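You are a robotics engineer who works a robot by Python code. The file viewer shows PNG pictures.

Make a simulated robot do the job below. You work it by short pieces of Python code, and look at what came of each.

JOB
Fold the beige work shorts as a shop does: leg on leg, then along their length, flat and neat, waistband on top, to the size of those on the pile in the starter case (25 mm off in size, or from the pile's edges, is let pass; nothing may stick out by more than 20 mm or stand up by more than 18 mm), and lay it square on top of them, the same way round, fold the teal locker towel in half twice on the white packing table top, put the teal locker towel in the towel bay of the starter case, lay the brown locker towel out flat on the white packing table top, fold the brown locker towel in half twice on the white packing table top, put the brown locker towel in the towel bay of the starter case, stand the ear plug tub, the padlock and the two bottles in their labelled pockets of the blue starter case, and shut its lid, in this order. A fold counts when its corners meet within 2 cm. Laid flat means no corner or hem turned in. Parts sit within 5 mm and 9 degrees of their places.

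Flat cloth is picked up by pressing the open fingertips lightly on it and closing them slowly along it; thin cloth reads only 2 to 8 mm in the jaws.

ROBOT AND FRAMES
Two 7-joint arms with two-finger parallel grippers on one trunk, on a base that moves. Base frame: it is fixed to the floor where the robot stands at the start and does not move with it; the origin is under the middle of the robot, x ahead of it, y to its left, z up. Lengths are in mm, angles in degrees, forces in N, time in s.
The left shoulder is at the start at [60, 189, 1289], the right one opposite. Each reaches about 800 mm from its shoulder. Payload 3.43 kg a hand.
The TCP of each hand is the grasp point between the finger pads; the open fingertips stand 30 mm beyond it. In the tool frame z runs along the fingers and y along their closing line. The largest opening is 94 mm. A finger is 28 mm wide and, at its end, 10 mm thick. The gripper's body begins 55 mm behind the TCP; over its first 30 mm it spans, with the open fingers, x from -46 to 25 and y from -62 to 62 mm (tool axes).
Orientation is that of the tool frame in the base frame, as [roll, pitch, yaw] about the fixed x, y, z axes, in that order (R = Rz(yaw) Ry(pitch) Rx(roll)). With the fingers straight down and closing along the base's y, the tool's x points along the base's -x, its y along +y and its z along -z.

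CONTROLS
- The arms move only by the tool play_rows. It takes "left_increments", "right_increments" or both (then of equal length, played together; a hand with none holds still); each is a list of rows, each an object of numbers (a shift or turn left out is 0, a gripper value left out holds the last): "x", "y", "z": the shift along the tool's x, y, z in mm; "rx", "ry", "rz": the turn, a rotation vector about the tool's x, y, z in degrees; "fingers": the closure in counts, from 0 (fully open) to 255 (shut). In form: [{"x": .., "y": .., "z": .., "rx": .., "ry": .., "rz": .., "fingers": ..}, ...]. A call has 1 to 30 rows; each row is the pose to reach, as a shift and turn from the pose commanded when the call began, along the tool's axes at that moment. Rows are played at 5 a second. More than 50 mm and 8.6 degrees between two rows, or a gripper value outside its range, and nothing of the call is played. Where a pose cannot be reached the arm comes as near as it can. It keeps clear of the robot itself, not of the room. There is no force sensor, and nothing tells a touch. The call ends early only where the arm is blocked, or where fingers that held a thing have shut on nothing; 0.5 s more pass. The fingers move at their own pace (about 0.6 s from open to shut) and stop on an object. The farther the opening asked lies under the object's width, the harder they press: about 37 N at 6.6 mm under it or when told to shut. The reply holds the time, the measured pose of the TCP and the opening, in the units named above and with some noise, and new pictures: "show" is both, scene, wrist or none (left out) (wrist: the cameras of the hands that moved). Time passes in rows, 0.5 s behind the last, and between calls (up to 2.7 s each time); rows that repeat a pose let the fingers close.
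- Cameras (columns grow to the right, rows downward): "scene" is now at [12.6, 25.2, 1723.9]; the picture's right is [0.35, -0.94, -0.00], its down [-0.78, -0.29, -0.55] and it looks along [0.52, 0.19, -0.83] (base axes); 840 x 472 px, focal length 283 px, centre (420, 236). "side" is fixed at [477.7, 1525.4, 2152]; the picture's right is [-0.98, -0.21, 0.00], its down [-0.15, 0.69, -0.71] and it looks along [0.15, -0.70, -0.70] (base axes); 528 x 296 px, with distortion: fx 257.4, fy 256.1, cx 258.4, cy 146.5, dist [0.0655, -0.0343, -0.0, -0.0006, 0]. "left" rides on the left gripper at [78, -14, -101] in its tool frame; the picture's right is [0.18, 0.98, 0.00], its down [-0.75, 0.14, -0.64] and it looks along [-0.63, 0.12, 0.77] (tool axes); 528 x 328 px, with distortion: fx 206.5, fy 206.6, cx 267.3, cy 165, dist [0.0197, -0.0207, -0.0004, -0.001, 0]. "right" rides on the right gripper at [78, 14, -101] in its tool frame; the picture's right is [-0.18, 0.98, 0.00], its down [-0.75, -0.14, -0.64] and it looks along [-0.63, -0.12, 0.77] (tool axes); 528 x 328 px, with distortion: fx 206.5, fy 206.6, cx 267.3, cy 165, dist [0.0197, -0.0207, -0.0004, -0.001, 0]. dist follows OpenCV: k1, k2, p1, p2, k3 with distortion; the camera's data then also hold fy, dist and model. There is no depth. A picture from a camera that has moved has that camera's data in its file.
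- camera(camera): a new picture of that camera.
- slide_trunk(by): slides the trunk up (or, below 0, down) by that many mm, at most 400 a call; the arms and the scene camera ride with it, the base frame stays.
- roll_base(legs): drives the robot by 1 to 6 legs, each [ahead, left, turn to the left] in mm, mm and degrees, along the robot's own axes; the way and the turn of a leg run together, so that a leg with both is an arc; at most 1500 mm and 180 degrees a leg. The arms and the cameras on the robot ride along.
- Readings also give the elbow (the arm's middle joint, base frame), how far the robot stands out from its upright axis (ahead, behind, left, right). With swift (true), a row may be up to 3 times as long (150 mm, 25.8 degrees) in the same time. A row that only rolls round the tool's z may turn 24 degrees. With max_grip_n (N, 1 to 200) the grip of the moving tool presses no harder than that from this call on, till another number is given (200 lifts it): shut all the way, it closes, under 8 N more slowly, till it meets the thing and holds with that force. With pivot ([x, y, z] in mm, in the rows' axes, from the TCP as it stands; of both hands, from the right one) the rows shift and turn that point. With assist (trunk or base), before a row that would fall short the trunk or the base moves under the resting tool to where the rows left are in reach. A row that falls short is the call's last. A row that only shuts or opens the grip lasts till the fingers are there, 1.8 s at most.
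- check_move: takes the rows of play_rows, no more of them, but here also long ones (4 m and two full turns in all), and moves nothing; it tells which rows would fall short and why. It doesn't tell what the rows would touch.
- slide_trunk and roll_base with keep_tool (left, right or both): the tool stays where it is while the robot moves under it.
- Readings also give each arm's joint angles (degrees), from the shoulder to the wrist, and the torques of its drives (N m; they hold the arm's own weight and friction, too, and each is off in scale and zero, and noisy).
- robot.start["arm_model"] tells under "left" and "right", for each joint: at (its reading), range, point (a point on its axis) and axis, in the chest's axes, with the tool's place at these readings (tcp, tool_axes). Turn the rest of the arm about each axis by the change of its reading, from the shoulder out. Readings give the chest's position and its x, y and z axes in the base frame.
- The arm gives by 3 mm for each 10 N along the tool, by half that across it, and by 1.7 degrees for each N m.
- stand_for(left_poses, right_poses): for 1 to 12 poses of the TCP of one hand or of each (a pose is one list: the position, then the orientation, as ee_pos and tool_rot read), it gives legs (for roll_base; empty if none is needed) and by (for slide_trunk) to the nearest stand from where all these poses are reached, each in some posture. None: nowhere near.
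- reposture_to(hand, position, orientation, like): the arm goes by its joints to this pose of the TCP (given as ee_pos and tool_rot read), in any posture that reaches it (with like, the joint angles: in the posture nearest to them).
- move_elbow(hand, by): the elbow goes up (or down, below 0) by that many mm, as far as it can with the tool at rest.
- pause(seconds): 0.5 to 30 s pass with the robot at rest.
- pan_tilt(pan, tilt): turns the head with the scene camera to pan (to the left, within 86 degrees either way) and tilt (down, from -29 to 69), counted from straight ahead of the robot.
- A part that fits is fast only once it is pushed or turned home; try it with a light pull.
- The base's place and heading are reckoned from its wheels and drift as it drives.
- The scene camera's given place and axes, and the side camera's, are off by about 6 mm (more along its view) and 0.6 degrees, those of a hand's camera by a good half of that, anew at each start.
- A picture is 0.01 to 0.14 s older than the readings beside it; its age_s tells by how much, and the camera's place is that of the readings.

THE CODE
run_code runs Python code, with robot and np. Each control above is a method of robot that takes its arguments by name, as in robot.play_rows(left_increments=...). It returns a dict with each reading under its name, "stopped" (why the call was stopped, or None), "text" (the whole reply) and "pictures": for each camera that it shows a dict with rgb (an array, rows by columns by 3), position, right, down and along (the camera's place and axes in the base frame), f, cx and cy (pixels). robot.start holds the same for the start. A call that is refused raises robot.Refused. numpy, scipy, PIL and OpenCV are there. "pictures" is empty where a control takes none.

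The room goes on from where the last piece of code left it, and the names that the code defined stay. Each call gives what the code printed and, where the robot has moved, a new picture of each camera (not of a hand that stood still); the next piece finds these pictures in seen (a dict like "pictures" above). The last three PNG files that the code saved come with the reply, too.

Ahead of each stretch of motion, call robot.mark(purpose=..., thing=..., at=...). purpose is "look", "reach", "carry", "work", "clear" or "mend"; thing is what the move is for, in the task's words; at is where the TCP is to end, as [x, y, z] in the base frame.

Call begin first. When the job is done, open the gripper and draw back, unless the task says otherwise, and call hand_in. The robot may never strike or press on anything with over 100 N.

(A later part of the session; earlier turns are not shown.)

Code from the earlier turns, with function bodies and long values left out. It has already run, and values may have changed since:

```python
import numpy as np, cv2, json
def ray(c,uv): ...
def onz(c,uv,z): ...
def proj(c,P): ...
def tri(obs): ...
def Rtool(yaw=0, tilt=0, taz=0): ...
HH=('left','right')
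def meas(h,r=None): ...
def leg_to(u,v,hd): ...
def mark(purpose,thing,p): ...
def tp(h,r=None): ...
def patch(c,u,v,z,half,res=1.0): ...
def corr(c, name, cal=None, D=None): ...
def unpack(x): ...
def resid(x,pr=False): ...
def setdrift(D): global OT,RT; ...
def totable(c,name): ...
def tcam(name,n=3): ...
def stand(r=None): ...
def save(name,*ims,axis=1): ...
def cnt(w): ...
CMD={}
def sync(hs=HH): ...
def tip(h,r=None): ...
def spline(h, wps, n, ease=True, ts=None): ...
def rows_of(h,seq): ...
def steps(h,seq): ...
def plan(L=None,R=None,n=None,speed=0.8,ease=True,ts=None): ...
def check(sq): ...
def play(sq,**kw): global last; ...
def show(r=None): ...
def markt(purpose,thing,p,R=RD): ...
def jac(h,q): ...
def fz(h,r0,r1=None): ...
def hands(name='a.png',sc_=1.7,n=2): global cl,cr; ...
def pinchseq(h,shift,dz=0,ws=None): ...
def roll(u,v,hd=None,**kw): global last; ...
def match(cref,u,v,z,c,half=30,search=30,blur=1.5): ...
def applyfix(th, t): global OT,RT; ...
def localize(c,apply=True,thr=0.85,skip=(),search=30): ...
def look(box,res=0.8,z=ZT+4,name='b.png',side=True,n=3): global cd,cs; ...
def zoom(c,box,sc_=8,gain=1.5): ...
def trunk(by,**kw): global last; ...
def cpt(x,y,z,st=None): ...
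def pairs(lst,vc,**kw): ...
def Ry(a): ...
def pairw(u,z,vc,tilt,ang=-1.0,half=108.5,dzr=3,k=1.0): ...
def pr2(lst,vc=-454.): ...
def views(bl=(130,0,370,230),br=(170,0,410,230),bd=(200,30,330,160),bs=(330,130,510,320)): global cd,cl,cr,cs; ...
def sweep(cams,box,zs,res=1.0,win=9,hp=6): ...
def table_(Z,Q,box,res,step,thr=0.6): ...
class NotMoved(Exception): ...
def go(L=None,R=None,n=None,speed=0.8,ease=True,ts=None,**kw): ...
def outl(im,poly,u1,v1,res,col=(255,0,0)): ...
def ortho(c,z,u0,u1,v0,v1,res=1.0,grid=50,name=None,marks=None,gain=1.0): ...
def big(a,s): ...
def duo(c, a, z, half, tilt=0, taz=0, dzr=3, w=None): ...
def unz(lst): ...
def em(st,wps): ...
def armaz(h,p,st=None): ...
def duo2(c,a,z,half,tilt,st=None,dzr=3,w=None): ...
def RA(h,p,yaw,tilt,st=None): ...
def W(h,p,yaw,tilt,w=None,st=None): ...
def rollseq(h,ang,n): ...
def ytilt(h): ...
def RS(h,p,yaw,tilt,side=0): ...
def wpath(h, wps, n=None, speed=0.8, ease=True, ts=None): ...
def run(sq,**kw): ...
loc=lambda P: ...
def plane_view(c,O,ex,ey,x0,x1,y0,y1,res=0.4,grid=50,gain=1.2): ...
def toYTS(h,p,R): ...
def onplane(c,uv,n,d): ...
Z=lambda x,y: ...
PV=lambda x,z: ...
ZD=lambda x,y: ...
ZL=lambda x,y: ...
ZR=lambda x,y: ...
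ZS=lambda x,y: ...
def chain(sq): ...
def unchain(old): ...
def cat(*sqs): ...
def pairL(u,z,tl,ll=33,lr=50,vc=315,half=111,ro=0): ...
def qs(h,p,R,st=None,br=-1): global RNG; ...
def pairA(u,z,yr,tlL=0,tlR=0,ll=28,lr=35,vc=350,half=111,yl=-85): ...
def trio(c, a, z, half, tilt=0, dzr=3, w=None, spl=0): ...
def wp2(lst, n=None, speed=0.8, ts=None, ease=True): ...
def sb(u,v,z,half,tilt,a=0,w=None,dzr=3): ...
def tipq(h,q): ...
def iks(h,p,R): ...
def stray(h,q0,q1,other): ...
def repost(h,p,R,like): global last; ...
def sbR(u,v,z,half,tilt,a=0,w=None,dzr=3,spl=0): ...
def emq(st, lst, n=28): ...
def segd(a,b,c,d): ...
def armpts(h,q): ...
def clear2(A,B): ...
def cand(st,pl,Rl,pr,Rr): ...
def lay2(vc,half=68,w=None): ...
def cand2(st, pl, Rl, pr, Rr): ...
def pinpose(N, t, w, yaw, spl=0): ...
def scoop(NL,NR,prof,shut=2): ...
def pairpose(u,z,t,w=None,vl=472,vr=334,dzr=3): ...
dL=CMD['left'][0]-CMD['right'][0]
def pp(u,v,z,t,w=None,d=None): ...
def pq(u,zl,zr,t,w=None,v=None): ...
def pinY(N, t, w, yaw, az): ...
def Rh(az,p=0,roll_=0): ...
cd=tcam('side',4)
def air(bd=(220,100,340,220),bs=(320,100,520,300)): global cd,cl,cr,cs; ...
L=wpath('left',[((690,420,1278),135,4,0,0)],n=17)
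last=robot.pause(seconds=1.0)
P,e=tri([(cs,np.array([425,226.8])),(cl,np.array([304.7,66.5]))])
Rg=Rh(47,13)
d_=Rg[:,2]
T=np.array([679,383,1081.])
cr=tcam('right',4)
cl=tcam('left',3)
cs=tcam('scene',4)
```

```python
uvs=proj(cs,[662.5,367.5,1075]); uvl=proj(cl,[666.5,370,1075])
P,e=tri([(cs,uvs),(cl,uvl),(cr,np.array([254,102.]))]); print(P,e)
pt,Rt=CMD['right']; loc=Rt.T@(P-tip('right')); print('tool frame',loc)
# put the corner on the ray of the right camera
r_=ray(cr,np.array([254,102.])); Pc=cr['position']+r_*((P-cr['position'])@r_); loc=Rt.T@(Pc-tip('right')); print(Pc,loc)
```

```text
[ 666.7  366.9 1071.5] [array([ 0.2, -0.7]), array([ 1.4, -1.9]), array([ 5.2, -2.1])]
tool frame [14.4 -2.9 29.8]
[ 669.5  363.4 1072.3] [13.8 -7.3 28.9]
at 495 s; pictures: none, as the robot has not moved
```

```python
pt,Rt=CMD['right']
a=pt+Rt@np.array([5,-6.5,14.]); b=pt+Rt@np.array([5,-5.5,45.])
sq=spline('right',[(a,None,25),(b,None,25)],5)+[(b,Rt,13),(b,Rt,0),(b,Rt,0)]
run({'right':sq}); show()
cr=tcam('right',3);cs=tcam('scene',3);cl=tcam('left',3)
save('a.png',zoom(cr,(190,40,350,200),5,2),zoom(cs,(370,170,490,290),6,1.2))
```

```text
t 497.0 stop None stand [ 232.   378.7   -0.  1395.4]
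  left tip [ 690.4  419.7 1278.4] err [ 0.4 -0.3  0.4] z [0.06, -0.03, -1.0] w 2.4 q [-20.6, 29.6, -4.6, 105.5, 0.3, 45.4, 155.7] tq [-0.39, -11.75, -10.76, -3.83, 0.12, -0.09, 0.1]
  right tip [ 680.8  377.9 1077.2] err [0.6 1.6 0.3] z [0.66, 0.72, -0.22] w 2.4 q [-4.5, 57.1, 50.9, 88.4, -41.4, -89.3, -10.9] tq [-0.02, -11.53, -4.7, -0.58, -0.45, -1.1, 0.02]
at 497 s; pictures: scene, right, side, a.png
```

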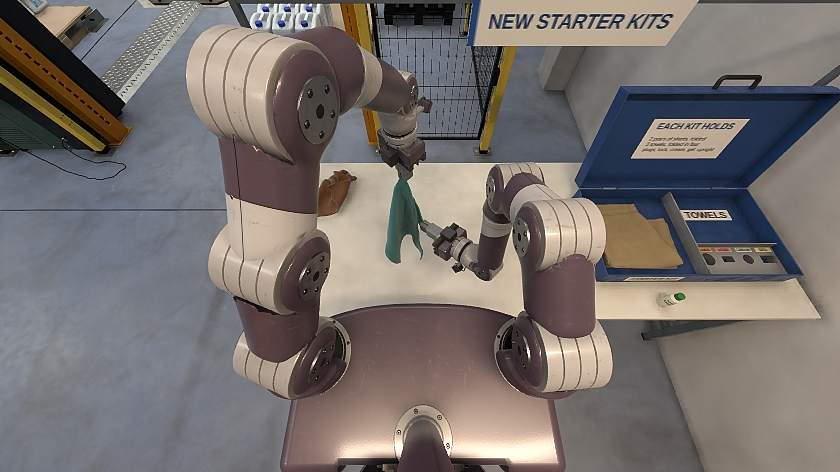

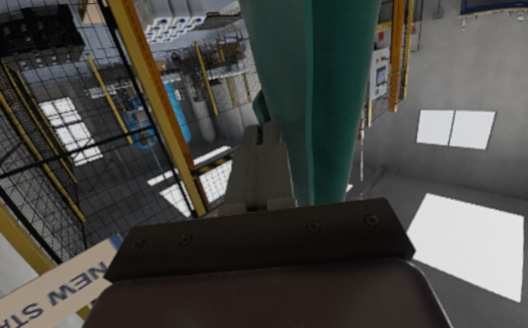

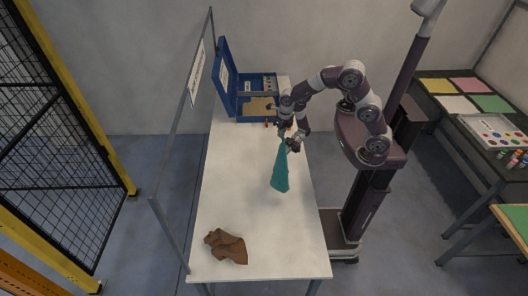

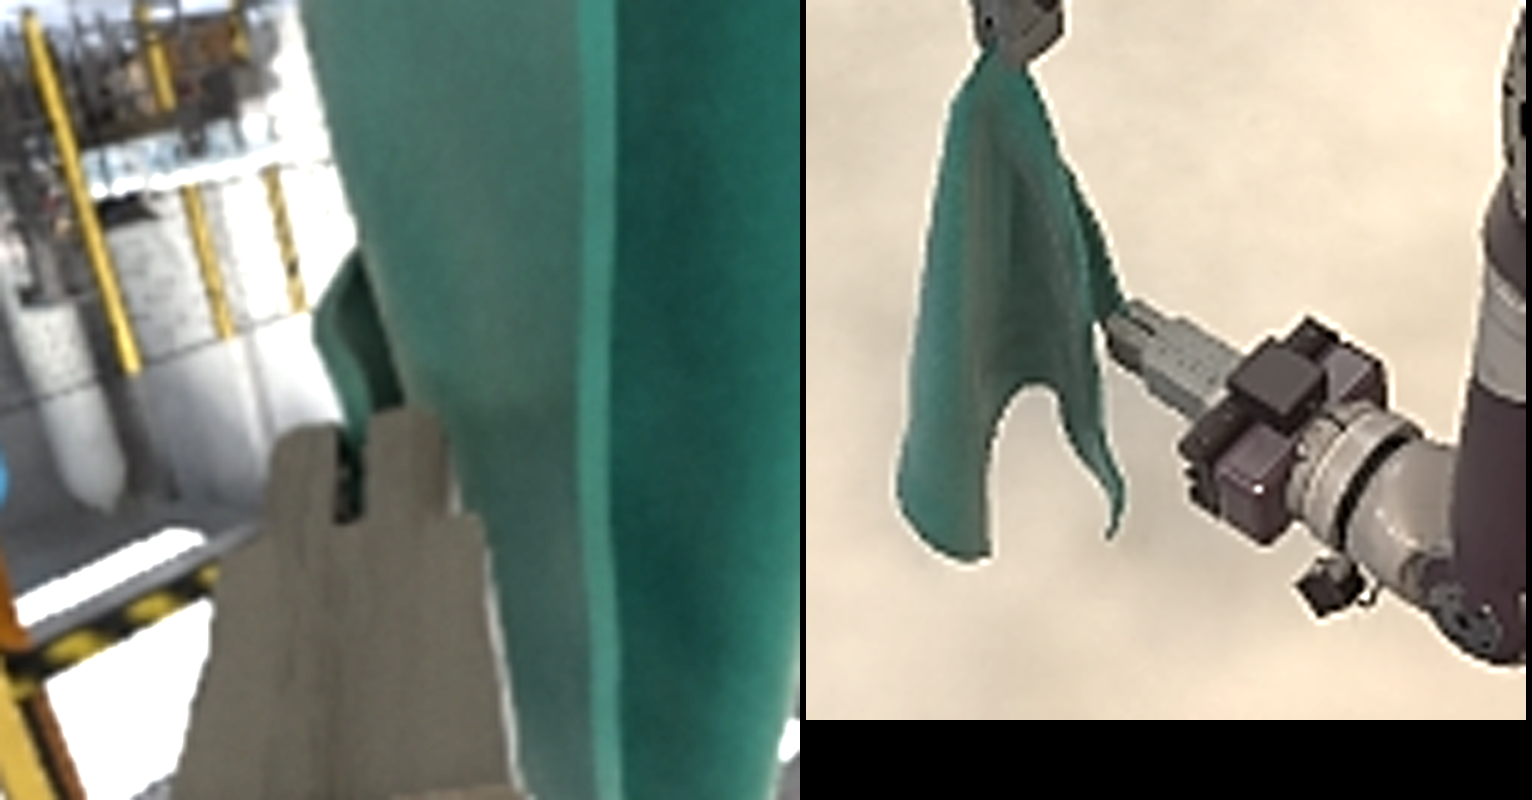

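```python
print(ytilt('left'),ytilt('right'))
L1=[((685,440,1280),55,6,0,0),((675,470,1275),-20,8,0,0)]
R1=[((674,335,1100),62,62,0,22),((668,290,1165),78,42,0,0)]
L2=[((662,503,1225),-90,8,0,0)]; R2=[((662,265,1228),90,8,0,0)]
s1={'left':wpath('left',L1,n=21,ease=False),'right':wpath('right',R1,n=21,ease=False)}; print([steps(h,s1[h]) for h in HH],check(s1))
old=chain(s1); s2={'left':wpath('left',L2,n=11,ease=False),'right':wpath('right',R2,n=11,ease=False)}; print([steps(h,s2[h]) for h in HH]); unchain(old)
print([round(np.linalg.norm(a[0]-b[0])) for a,b in zip(cat(s1,s2)['left'],cat(s1,s2)['right'])])
markt('mend','teal locker towel',(662,503,1225),Rtool(-90))
run(s1); run(s2); show(); air(bs=(320,120,520,320))
```

```text
(np.float64(135.0), np.float64(4.000000000000043), np.float64(2.9799616201597813e-16)) (np.float64(47.0), np.float64(76.06695265500123), np.float64(20.89604859039488))
[np.float64(0.8590456566394069), np.float64(0.4507117819528331)] every row is in reach
[np.float64(0.7404584048674735), np.float64(0.38467511756952905)]
[206, 206, 206, 206, 206, 206, 206, 206, 206, 206, 206, 206, 206, 206, 206, 207, 207, 208, 209, 210, 211, 211, 211, 211, 213, 215, 217, 220, 224, 228, 233, 238]
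t 504.7 stop None stand [ 232.   378.7   -0.  1395.4]
  left tip [ 661.4  503.1 1224.6] err [-0.6  0.1 -0.4] z [0.14, -0.02, -0.99] w 2.4 q [-10.3, 21.1, 7.3, 118.9, -0.1, 24.6, -79.2] tq [-1.45, -9.97, -9.48, -2.63, -0.13, -0.21, -0.02]
  right tip [ 662.3  266.4 1228.1] err [0.3 1.4 0.1] z [0.14, 0.03, -0.99] w 2.4 q [-11.5, 14.3, 19.4, 111.2, 0.0, 26.9, -78.7] tq [-0.96, -10.14, -6.81, -4.11, -0.27, -0.14, 0.02]
at 506 s; pictures: scene, right, left, side, a.png, b.png
```

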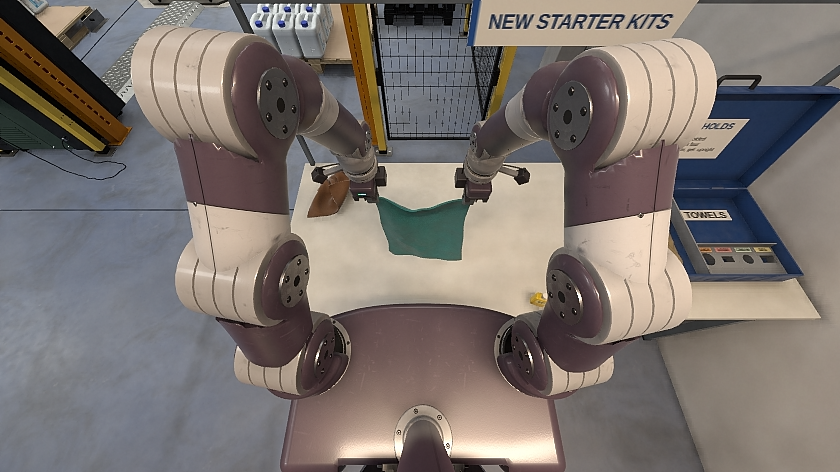

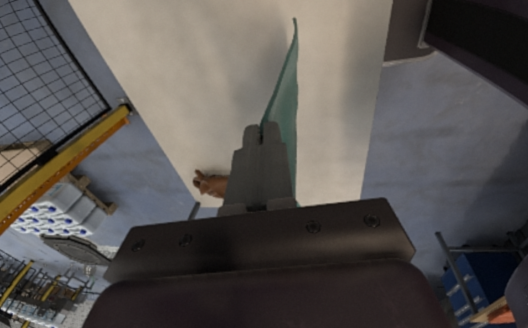

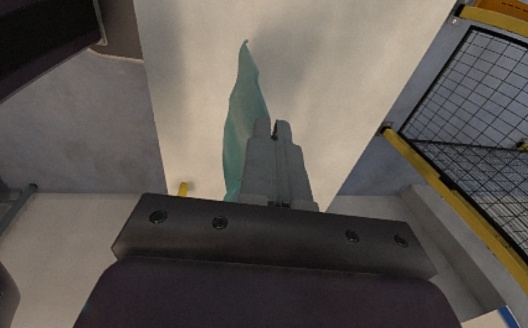

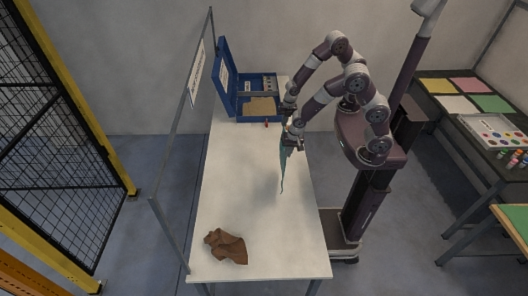

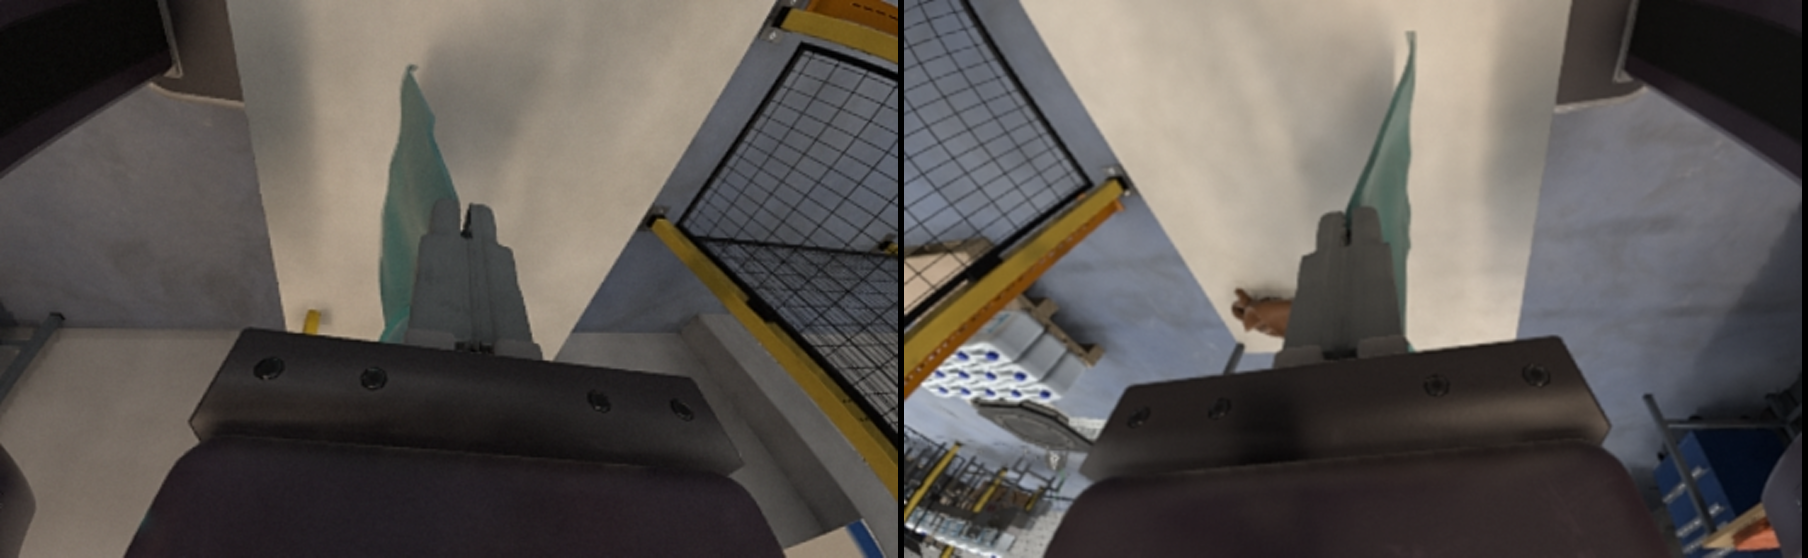

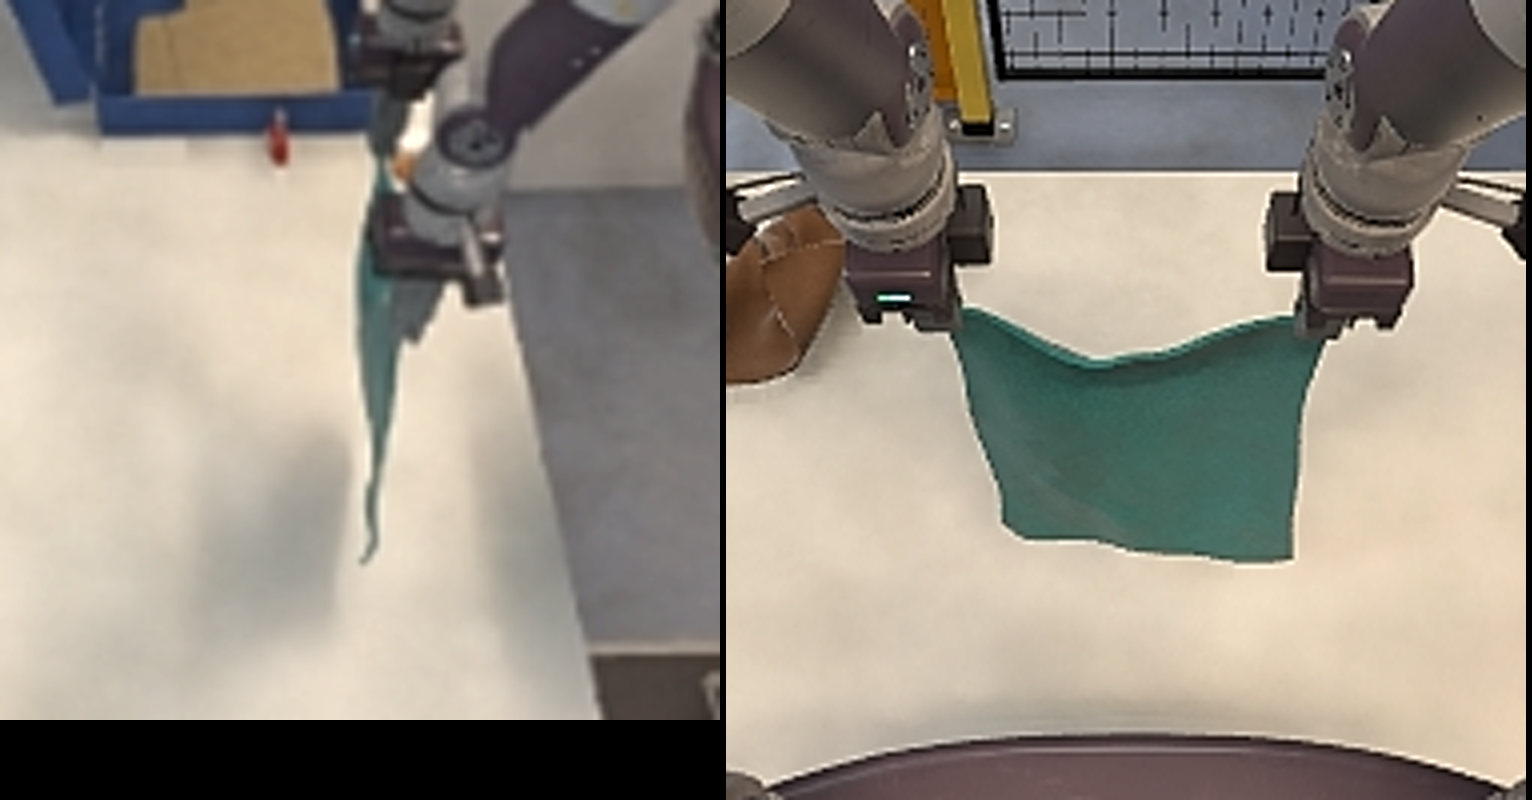

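```python
cs=tcam('scene',8);cd=tcam('side',10);cl=tcam('left',6)
save('a.png',zoom(cs,(380,235,420,268),16,1.5),zoom(cd,(268,172,296,202),18,1.5),zoom(cl,(222,28,268,78),11,1.8))
```

```text
at 506 s; pictures: a.png
```

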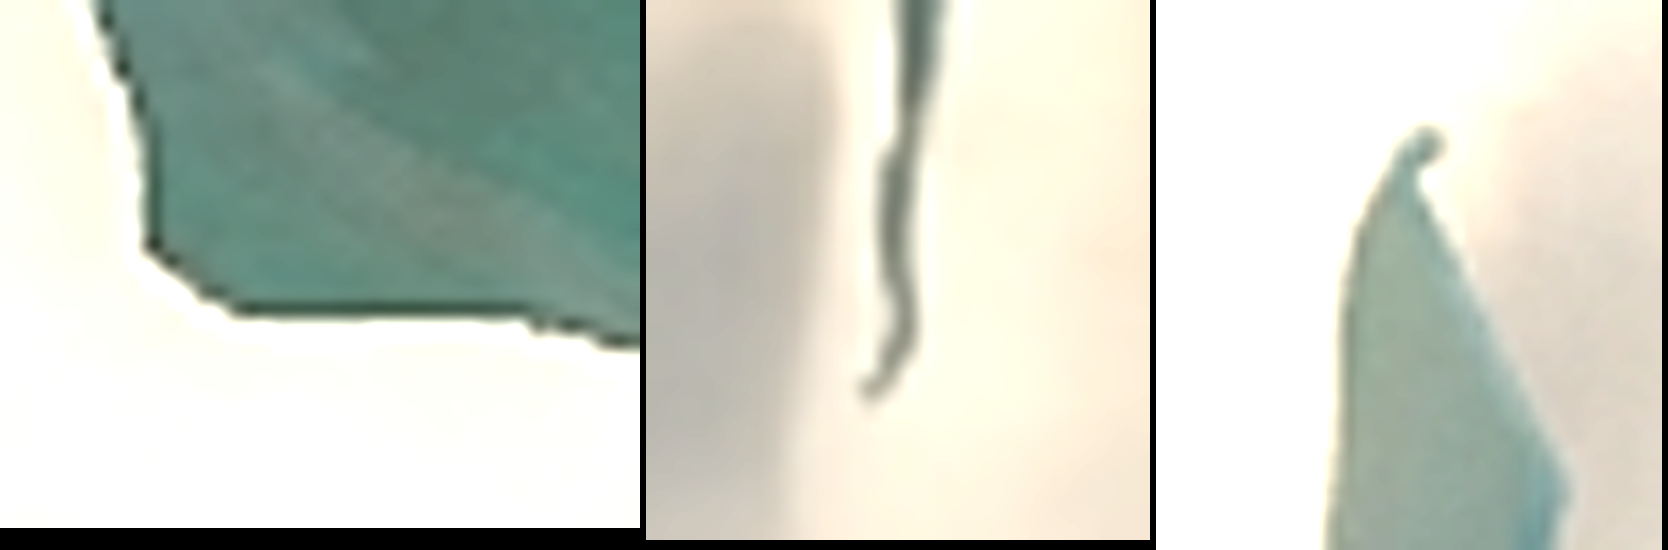

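```python
vc=385; hf=125
markt('mend','teal locker towel',(835,vc+hf,812),Rtool(-90))
run(wp2([sb(516,vc,1205,hf,0)],speed=0.6))
roll(128,379,0)
trunk(-75)
cs=localize(tcam('scene',4),skip=('shNL',)); sync(); show()
vc=(CMD['left'][0][1]+CMD['right'][0][1])/2; print(vc)
path=[sbR(414,vc,1095,hf,0),sbR(470,vc,1020,hf,-4),sbR(560,vc,905,hf,-6),sbR(632,vc,835,hf,-6)]
for w in path: print(np.round(w[0][0]),cand(stand(),w[0][0],w[0][1],w[1][0],w[1][1]))
air(bd=(250,110,370,230),bs=(320,180,520,380))
```

```text
too few landmarks [] [] []
t 511.5 stop None stand [ 124.4  383.2    0.1 1316.3]
  left tip [ 409.6  509.1 1130.8] err [0. 0. 0.] z [0.0, -0.0, -1.0] w 2.4 q [-15.3, 6.1, 15.2, 139.4, 0.5, 19.2, -74.7] tq [-0.7, -5.18, -7.31, -1.82, -0.01, 0.04, 0.03]
  right tip [ 411.2  261.8 1133.2] err [0. 0. 0.] z [0.0, 0.0, -1.0] w 2.4 q [-17.3, 1.0, 22.9, 134.0, -0.2, 21.9, -72.8] tq [-0.61, -5.7, -4.82, -3.52, -0.11, 0.08, 0.05]
385.4504607343779
[ 414.  510. 1095.] ([-15.0, 14.0, 17.0, 137.0, -0.0, 12.0, -75.0], [-16.0, 8.0, 26.0, 132.0, 0.0, 14.0, -74.0], np.int64(250))
[ 470.  510. 1020.] ([-12.0, 35.0, 18.0, 119.0, 4.0, 12.0, -82.0], [-12.0, 32.0, 22.0, 117.0, 4.0, 13.0, -81.0], np.int64(250))
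[560. 510. 905.] ([-9.0, 64.0, 12.0, 89.0, 3.0, 21.0, -84.0], [-9.0, 58.0, 23.0, 82.0, 3.0, 22.0, -83.0], np.int64(250))
[632. 510. 835.] ([-8.0, 82.0, 17.0, 50.0, 1.0, 37.0, -84.0], [-8.0, 79.0, 23.0, 45.0, 1.0, 39.0, -83.0], np.int64(250))
at 514 s; pictures: scene, right, left, side, a.png, b.png
```

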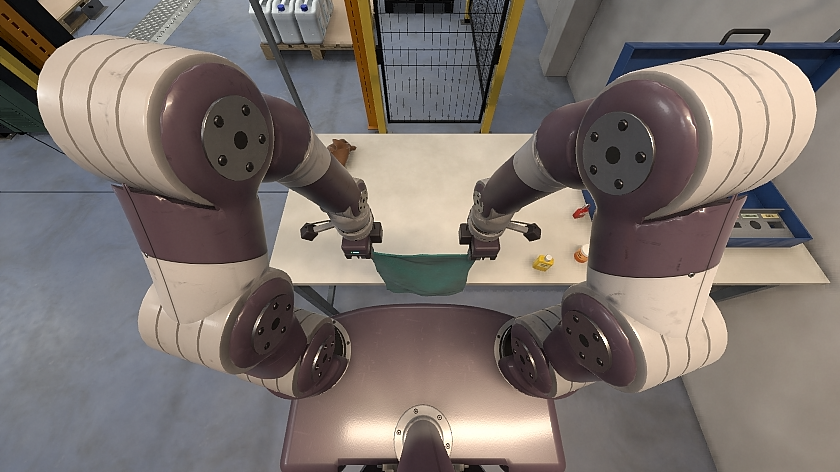

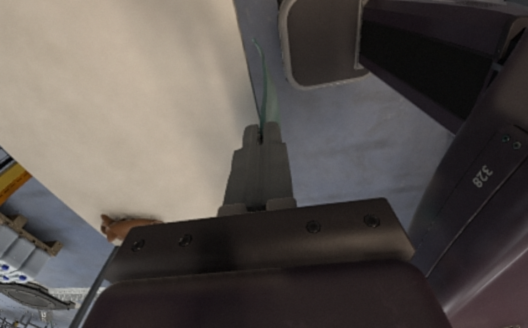

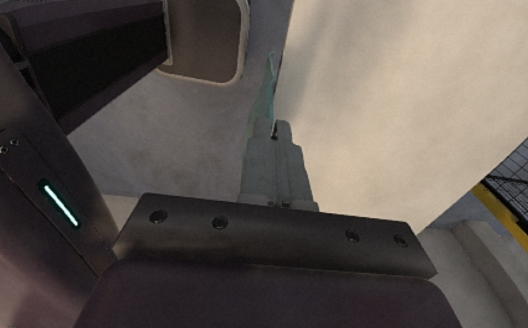

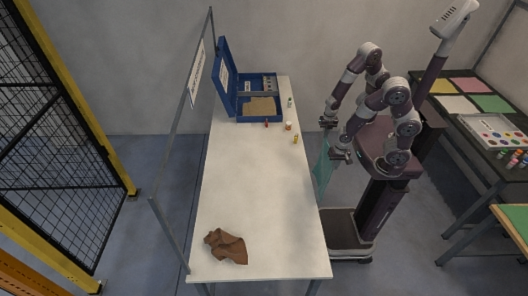

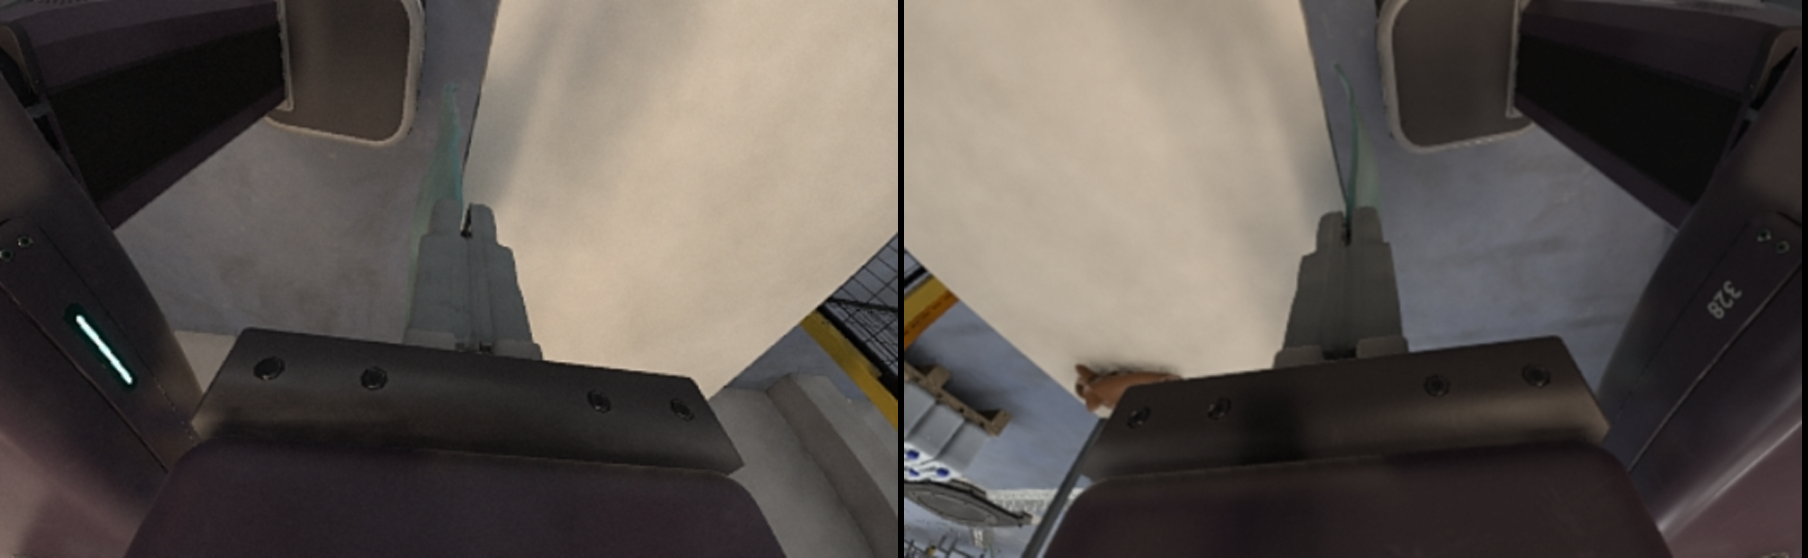

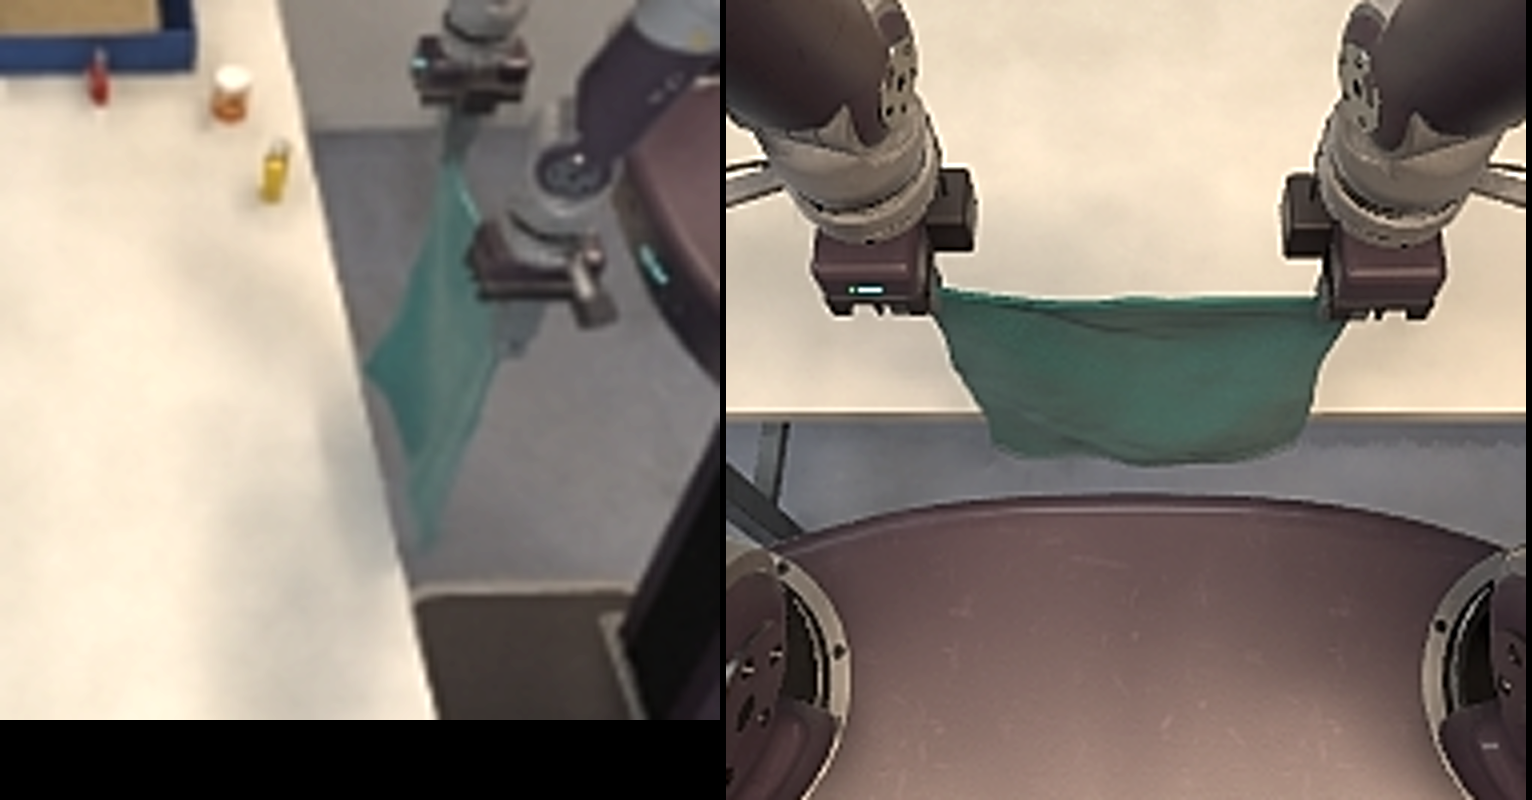

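```python
hf=123
path=[sbR(414,vc,1095,hf,0),sbR(470,vc,1020,hf,-4),sbR(560,vc,905,hf,-6),sbR(640,vc,835,hf,-6)]
go(*unz(path),speed=0.6)
roll(124.4+195,383.2,0)
cs=localize(tcam('scene',4),skip=('shNL',)); sync(); show()
cl=tcam('left',3);cr=tcam('right',3);cd=tcam('side',6)
save('a.png',ortho(cs,800,430,900,210,560,0.6,50,gain=1.2),ortho(cd,800,430,900,210,560,0.6,50,gain=1.2))
save('b.png',ortho(cl,800,430,900,210,560,0.6,50,gain=1.3),ortho(cr,800,430,900,210,560,0.6,50,gain=1.3))
```

```text
fix deg 0.19 [-4.7 -0.5] [('towL 0.88', [0.1, -1.1]), ('towR 0.98', [-0.1, 1.1])]
t 520.5 stop None stand [ 316.5  382.7    0.2 1316.3]
  left tip [831.5 506.6 833.3] err [0. 0. 0.] z [-0.1, -0.0, -0.99] w 2.4 q [-7.5, 85.4, 7.3, 57.8, 1.5, 35.3, -83.9] tq [-0.67, -16.41, -11.02, -2.17, 0.01, 0.14, -0.06]
  right tip [831.  260.9 836.3] err [0. 0. 0.] z [-0.1, 0.0, -0.99] w 2.4 q [-8.2, 82.5, 12.9, 54.0, 1.8, 36.3, -83.2] tq [-0.8, -15.92, -7.0, -3.39, -0.14, 0.18, 0.0]
at 520 s; pictures: scene, right, left, side, a.png, b.png
```

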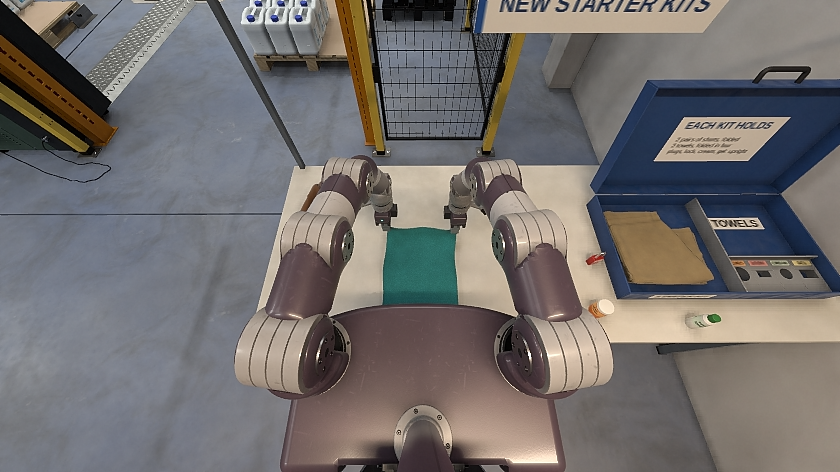

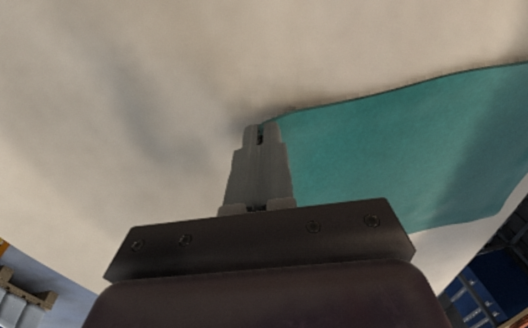

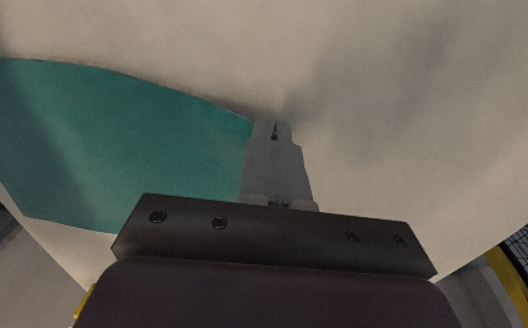

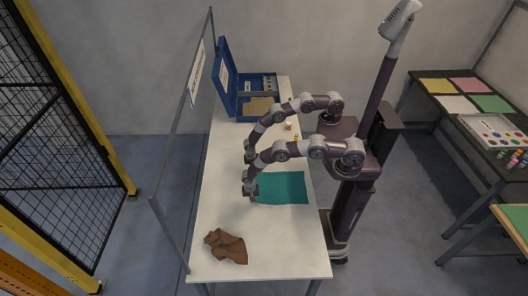

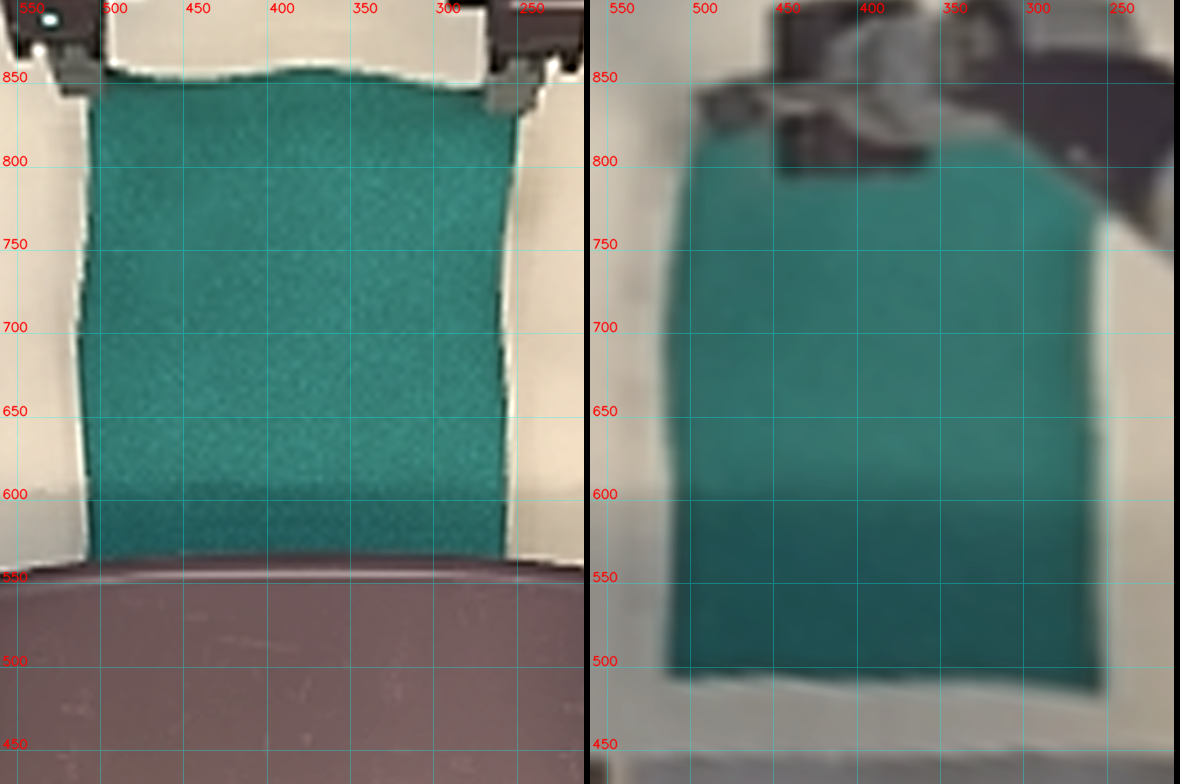

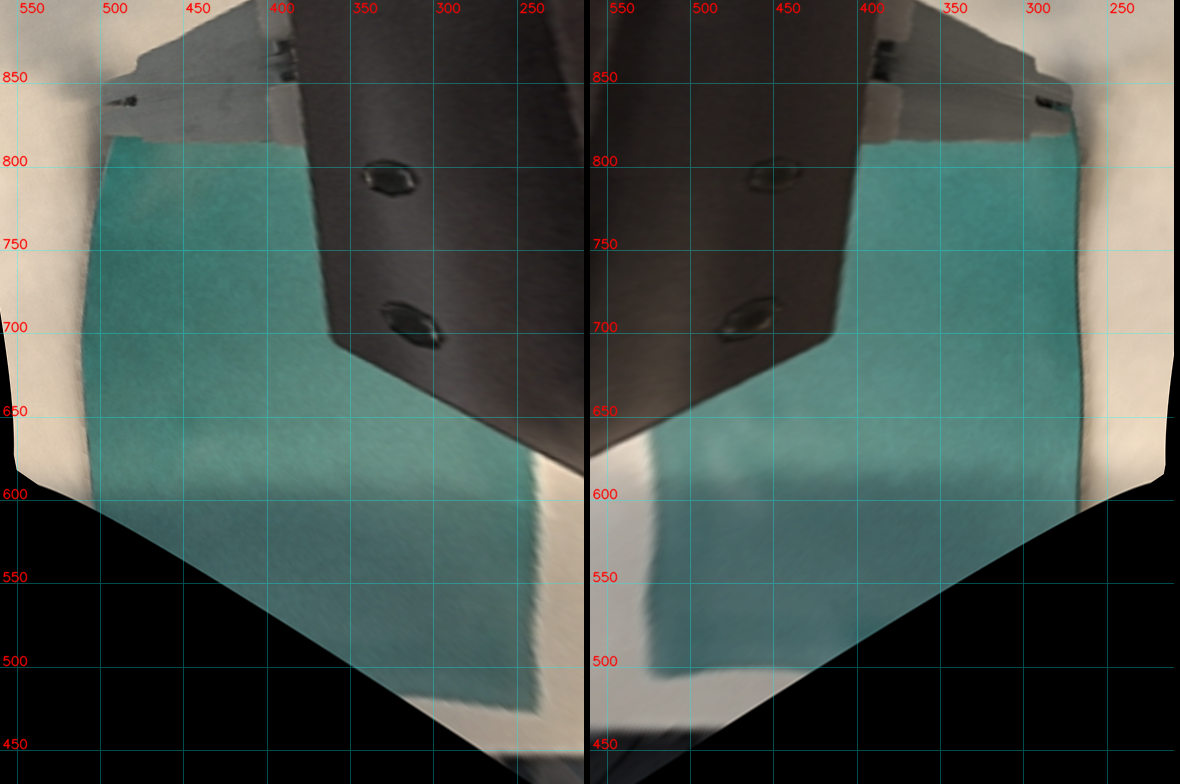

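```python
vc=(CMD['left'][0][1]+CMD['right'][0][1])/2
markt('work','teal locker towel',(503,vc+hf,808),Ry(-45)@Rtool(-90))
run(wp2([sb(785,vc,885,hf,0),sb(665,vc,928,hf,4)],speed=0.55))
roll(125,383,0,keep_tool='both'); print(last['text'][-30:])
cs=localize(tcam('scene',6),skip=('shNL',)); sync(); show()
cl=tcam('left',3);cr=tcam('right',3);cd=tcam('side',6)
save('a.png',ortho(cs,800,450,750,220,550,0.35,20,gain=1.2),zoom(cd,(240,140,340,220),7,1.3))
save('b.png',ortho(cl,800,450,750,220,550,0.4,20,gain=1.3),ortho(cr,800,450,750,220,550,0.4,20,gain=1.3))
```

```text
[-0.1, 62.1]
cut short: leg 1
fix deg -0.00 [1.8 0.9] [('towL 0.87', [-0.0, -1.0]), ('towR 0.98', [0.0, 1.0])]
t 525.6 stop None stand [ 260.9  382.6   -0.1 1319.9]
  left tip [666.5 506.6 928.3] err [0. 0. 0.] z [0.07, -0.02, -1.0] w 2.4 q [-10.2, 49.1, 25.8, 102.0, -8.0, -1.2, -71.7] tq [-0.52, -12.98, -8.88, -0.29, 0.05, -0.15, -0.05]
  right tip [666.6 260.7 931.1] err [0. 0. 0.] z [0.07, 0.01, -1.0] w 2.4 q [-11.4, 50.3, 22.7, 103.6, 0.6, -0.7, -79.2] tq [-0.52, -13.45, -5.52, -1.81, -0.11, -0.12, 0.0]
at 526 s; pictures: scene, right, left, side, a.png, b.png
```

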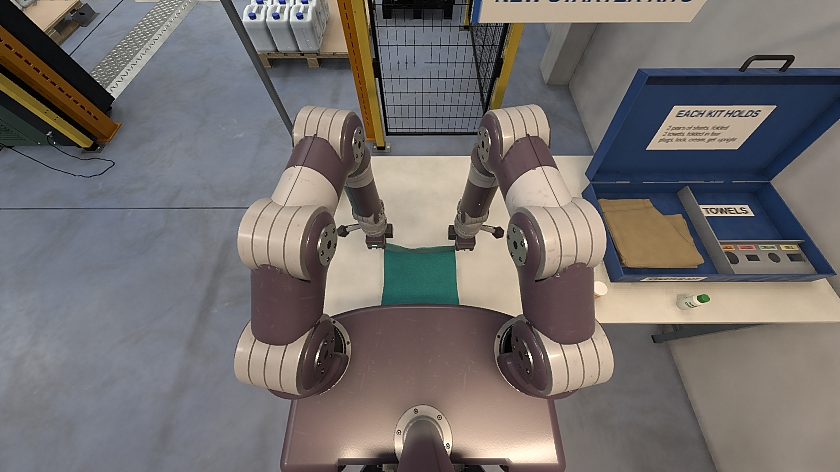

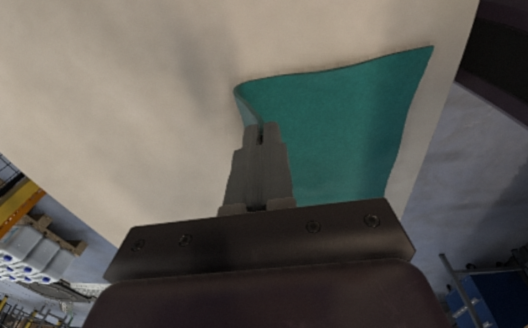

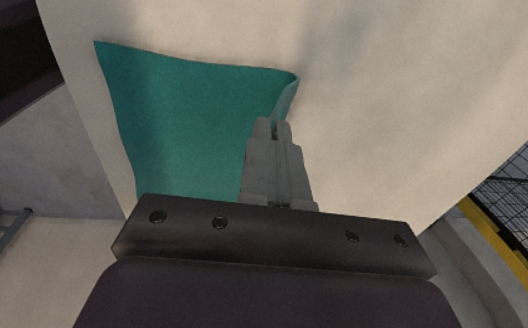

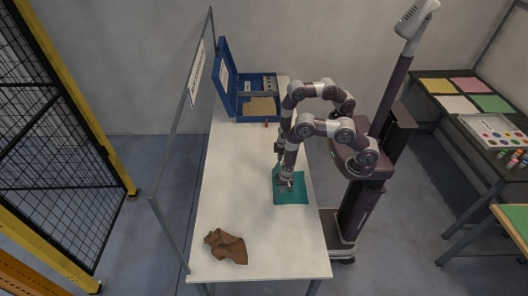

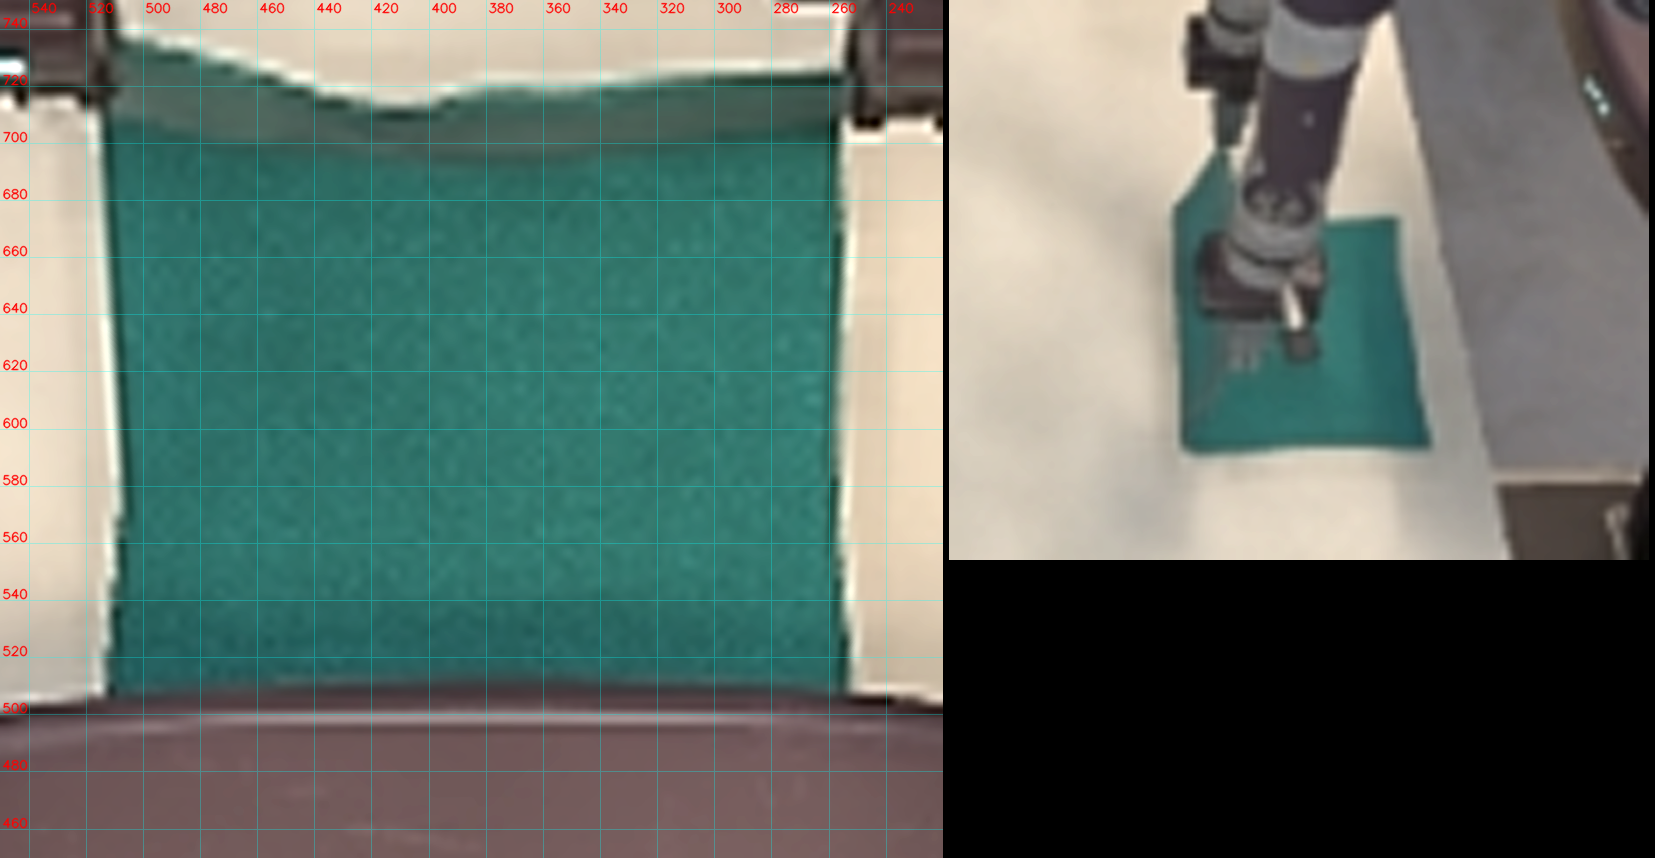

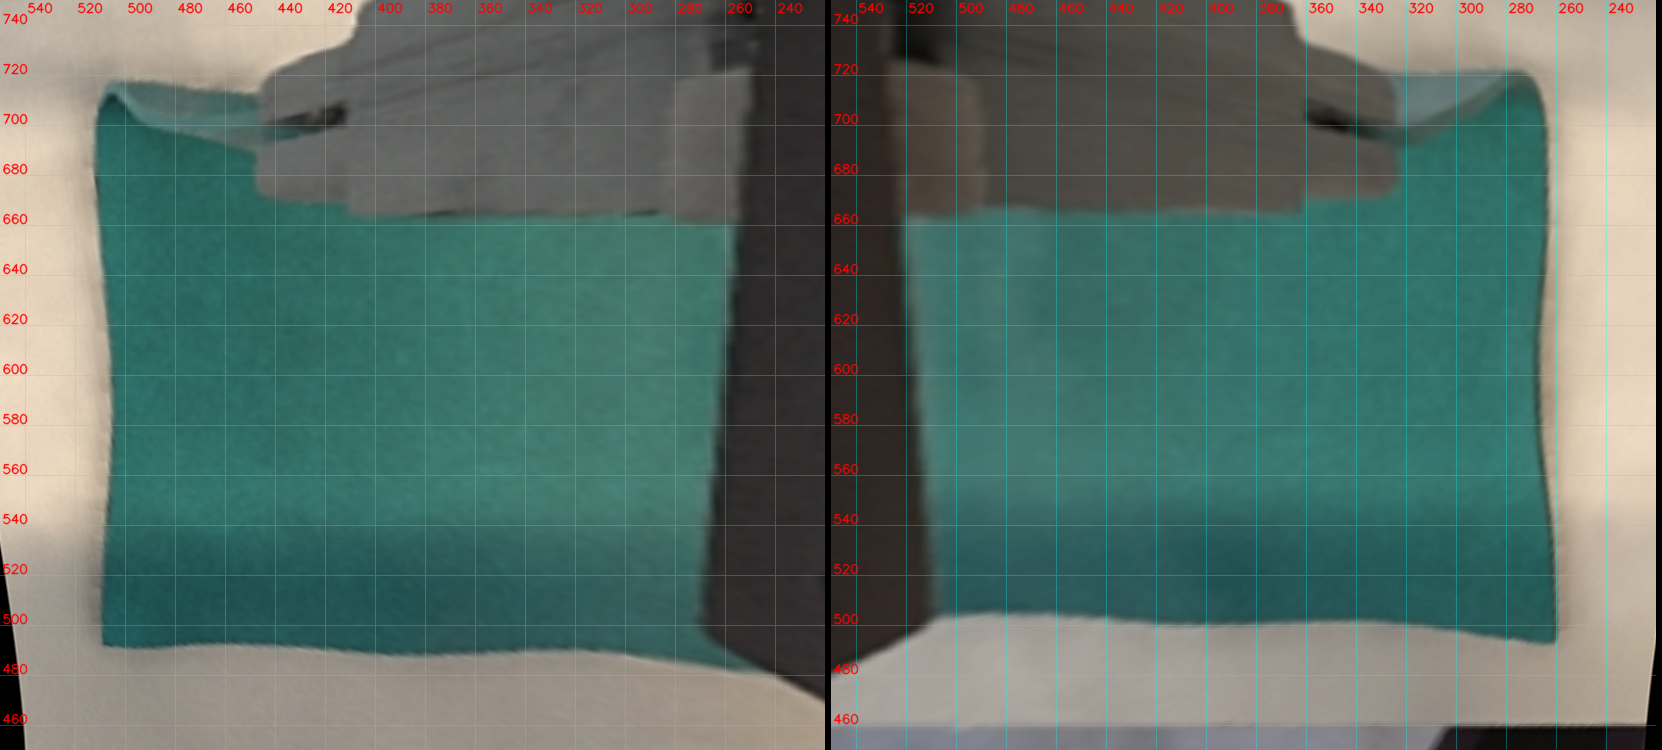

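```python
import inspect
print(vc,hf,dL); show()
look((380,900,200,580),0.8)
hands()
```

```text
383.7324412350598 123 [ -4.  136.   -2.5]
t 525.6 stop None stand [ 260.9  382.6   -0.1 1319.9]
  left tip [666.5 506.6 928.3] err [0. 0. 0.] z [0.07, -0.02, -1.0] w 2.4 q [-10.2, 49.1, 25.8, 102.0, -8.0, -1.2, -71.7] tq [-0.52, -12.98, -8.88, -0.29, 0.05, -0.15, -0.05]
  right tip [666.6 260.7 931.1] err [0. 0. 0.] z [0.07, 0.01, -1.0] w 2.4 q [-11.4, 50.3, 22.7, 103.6, 0.6, -0.7, -79.2] tq [-0.52, -13.45, -5.52, -1.81, -0.11, -0.12, 0.0]
at 526 s; pictures: b.png, a.png
```

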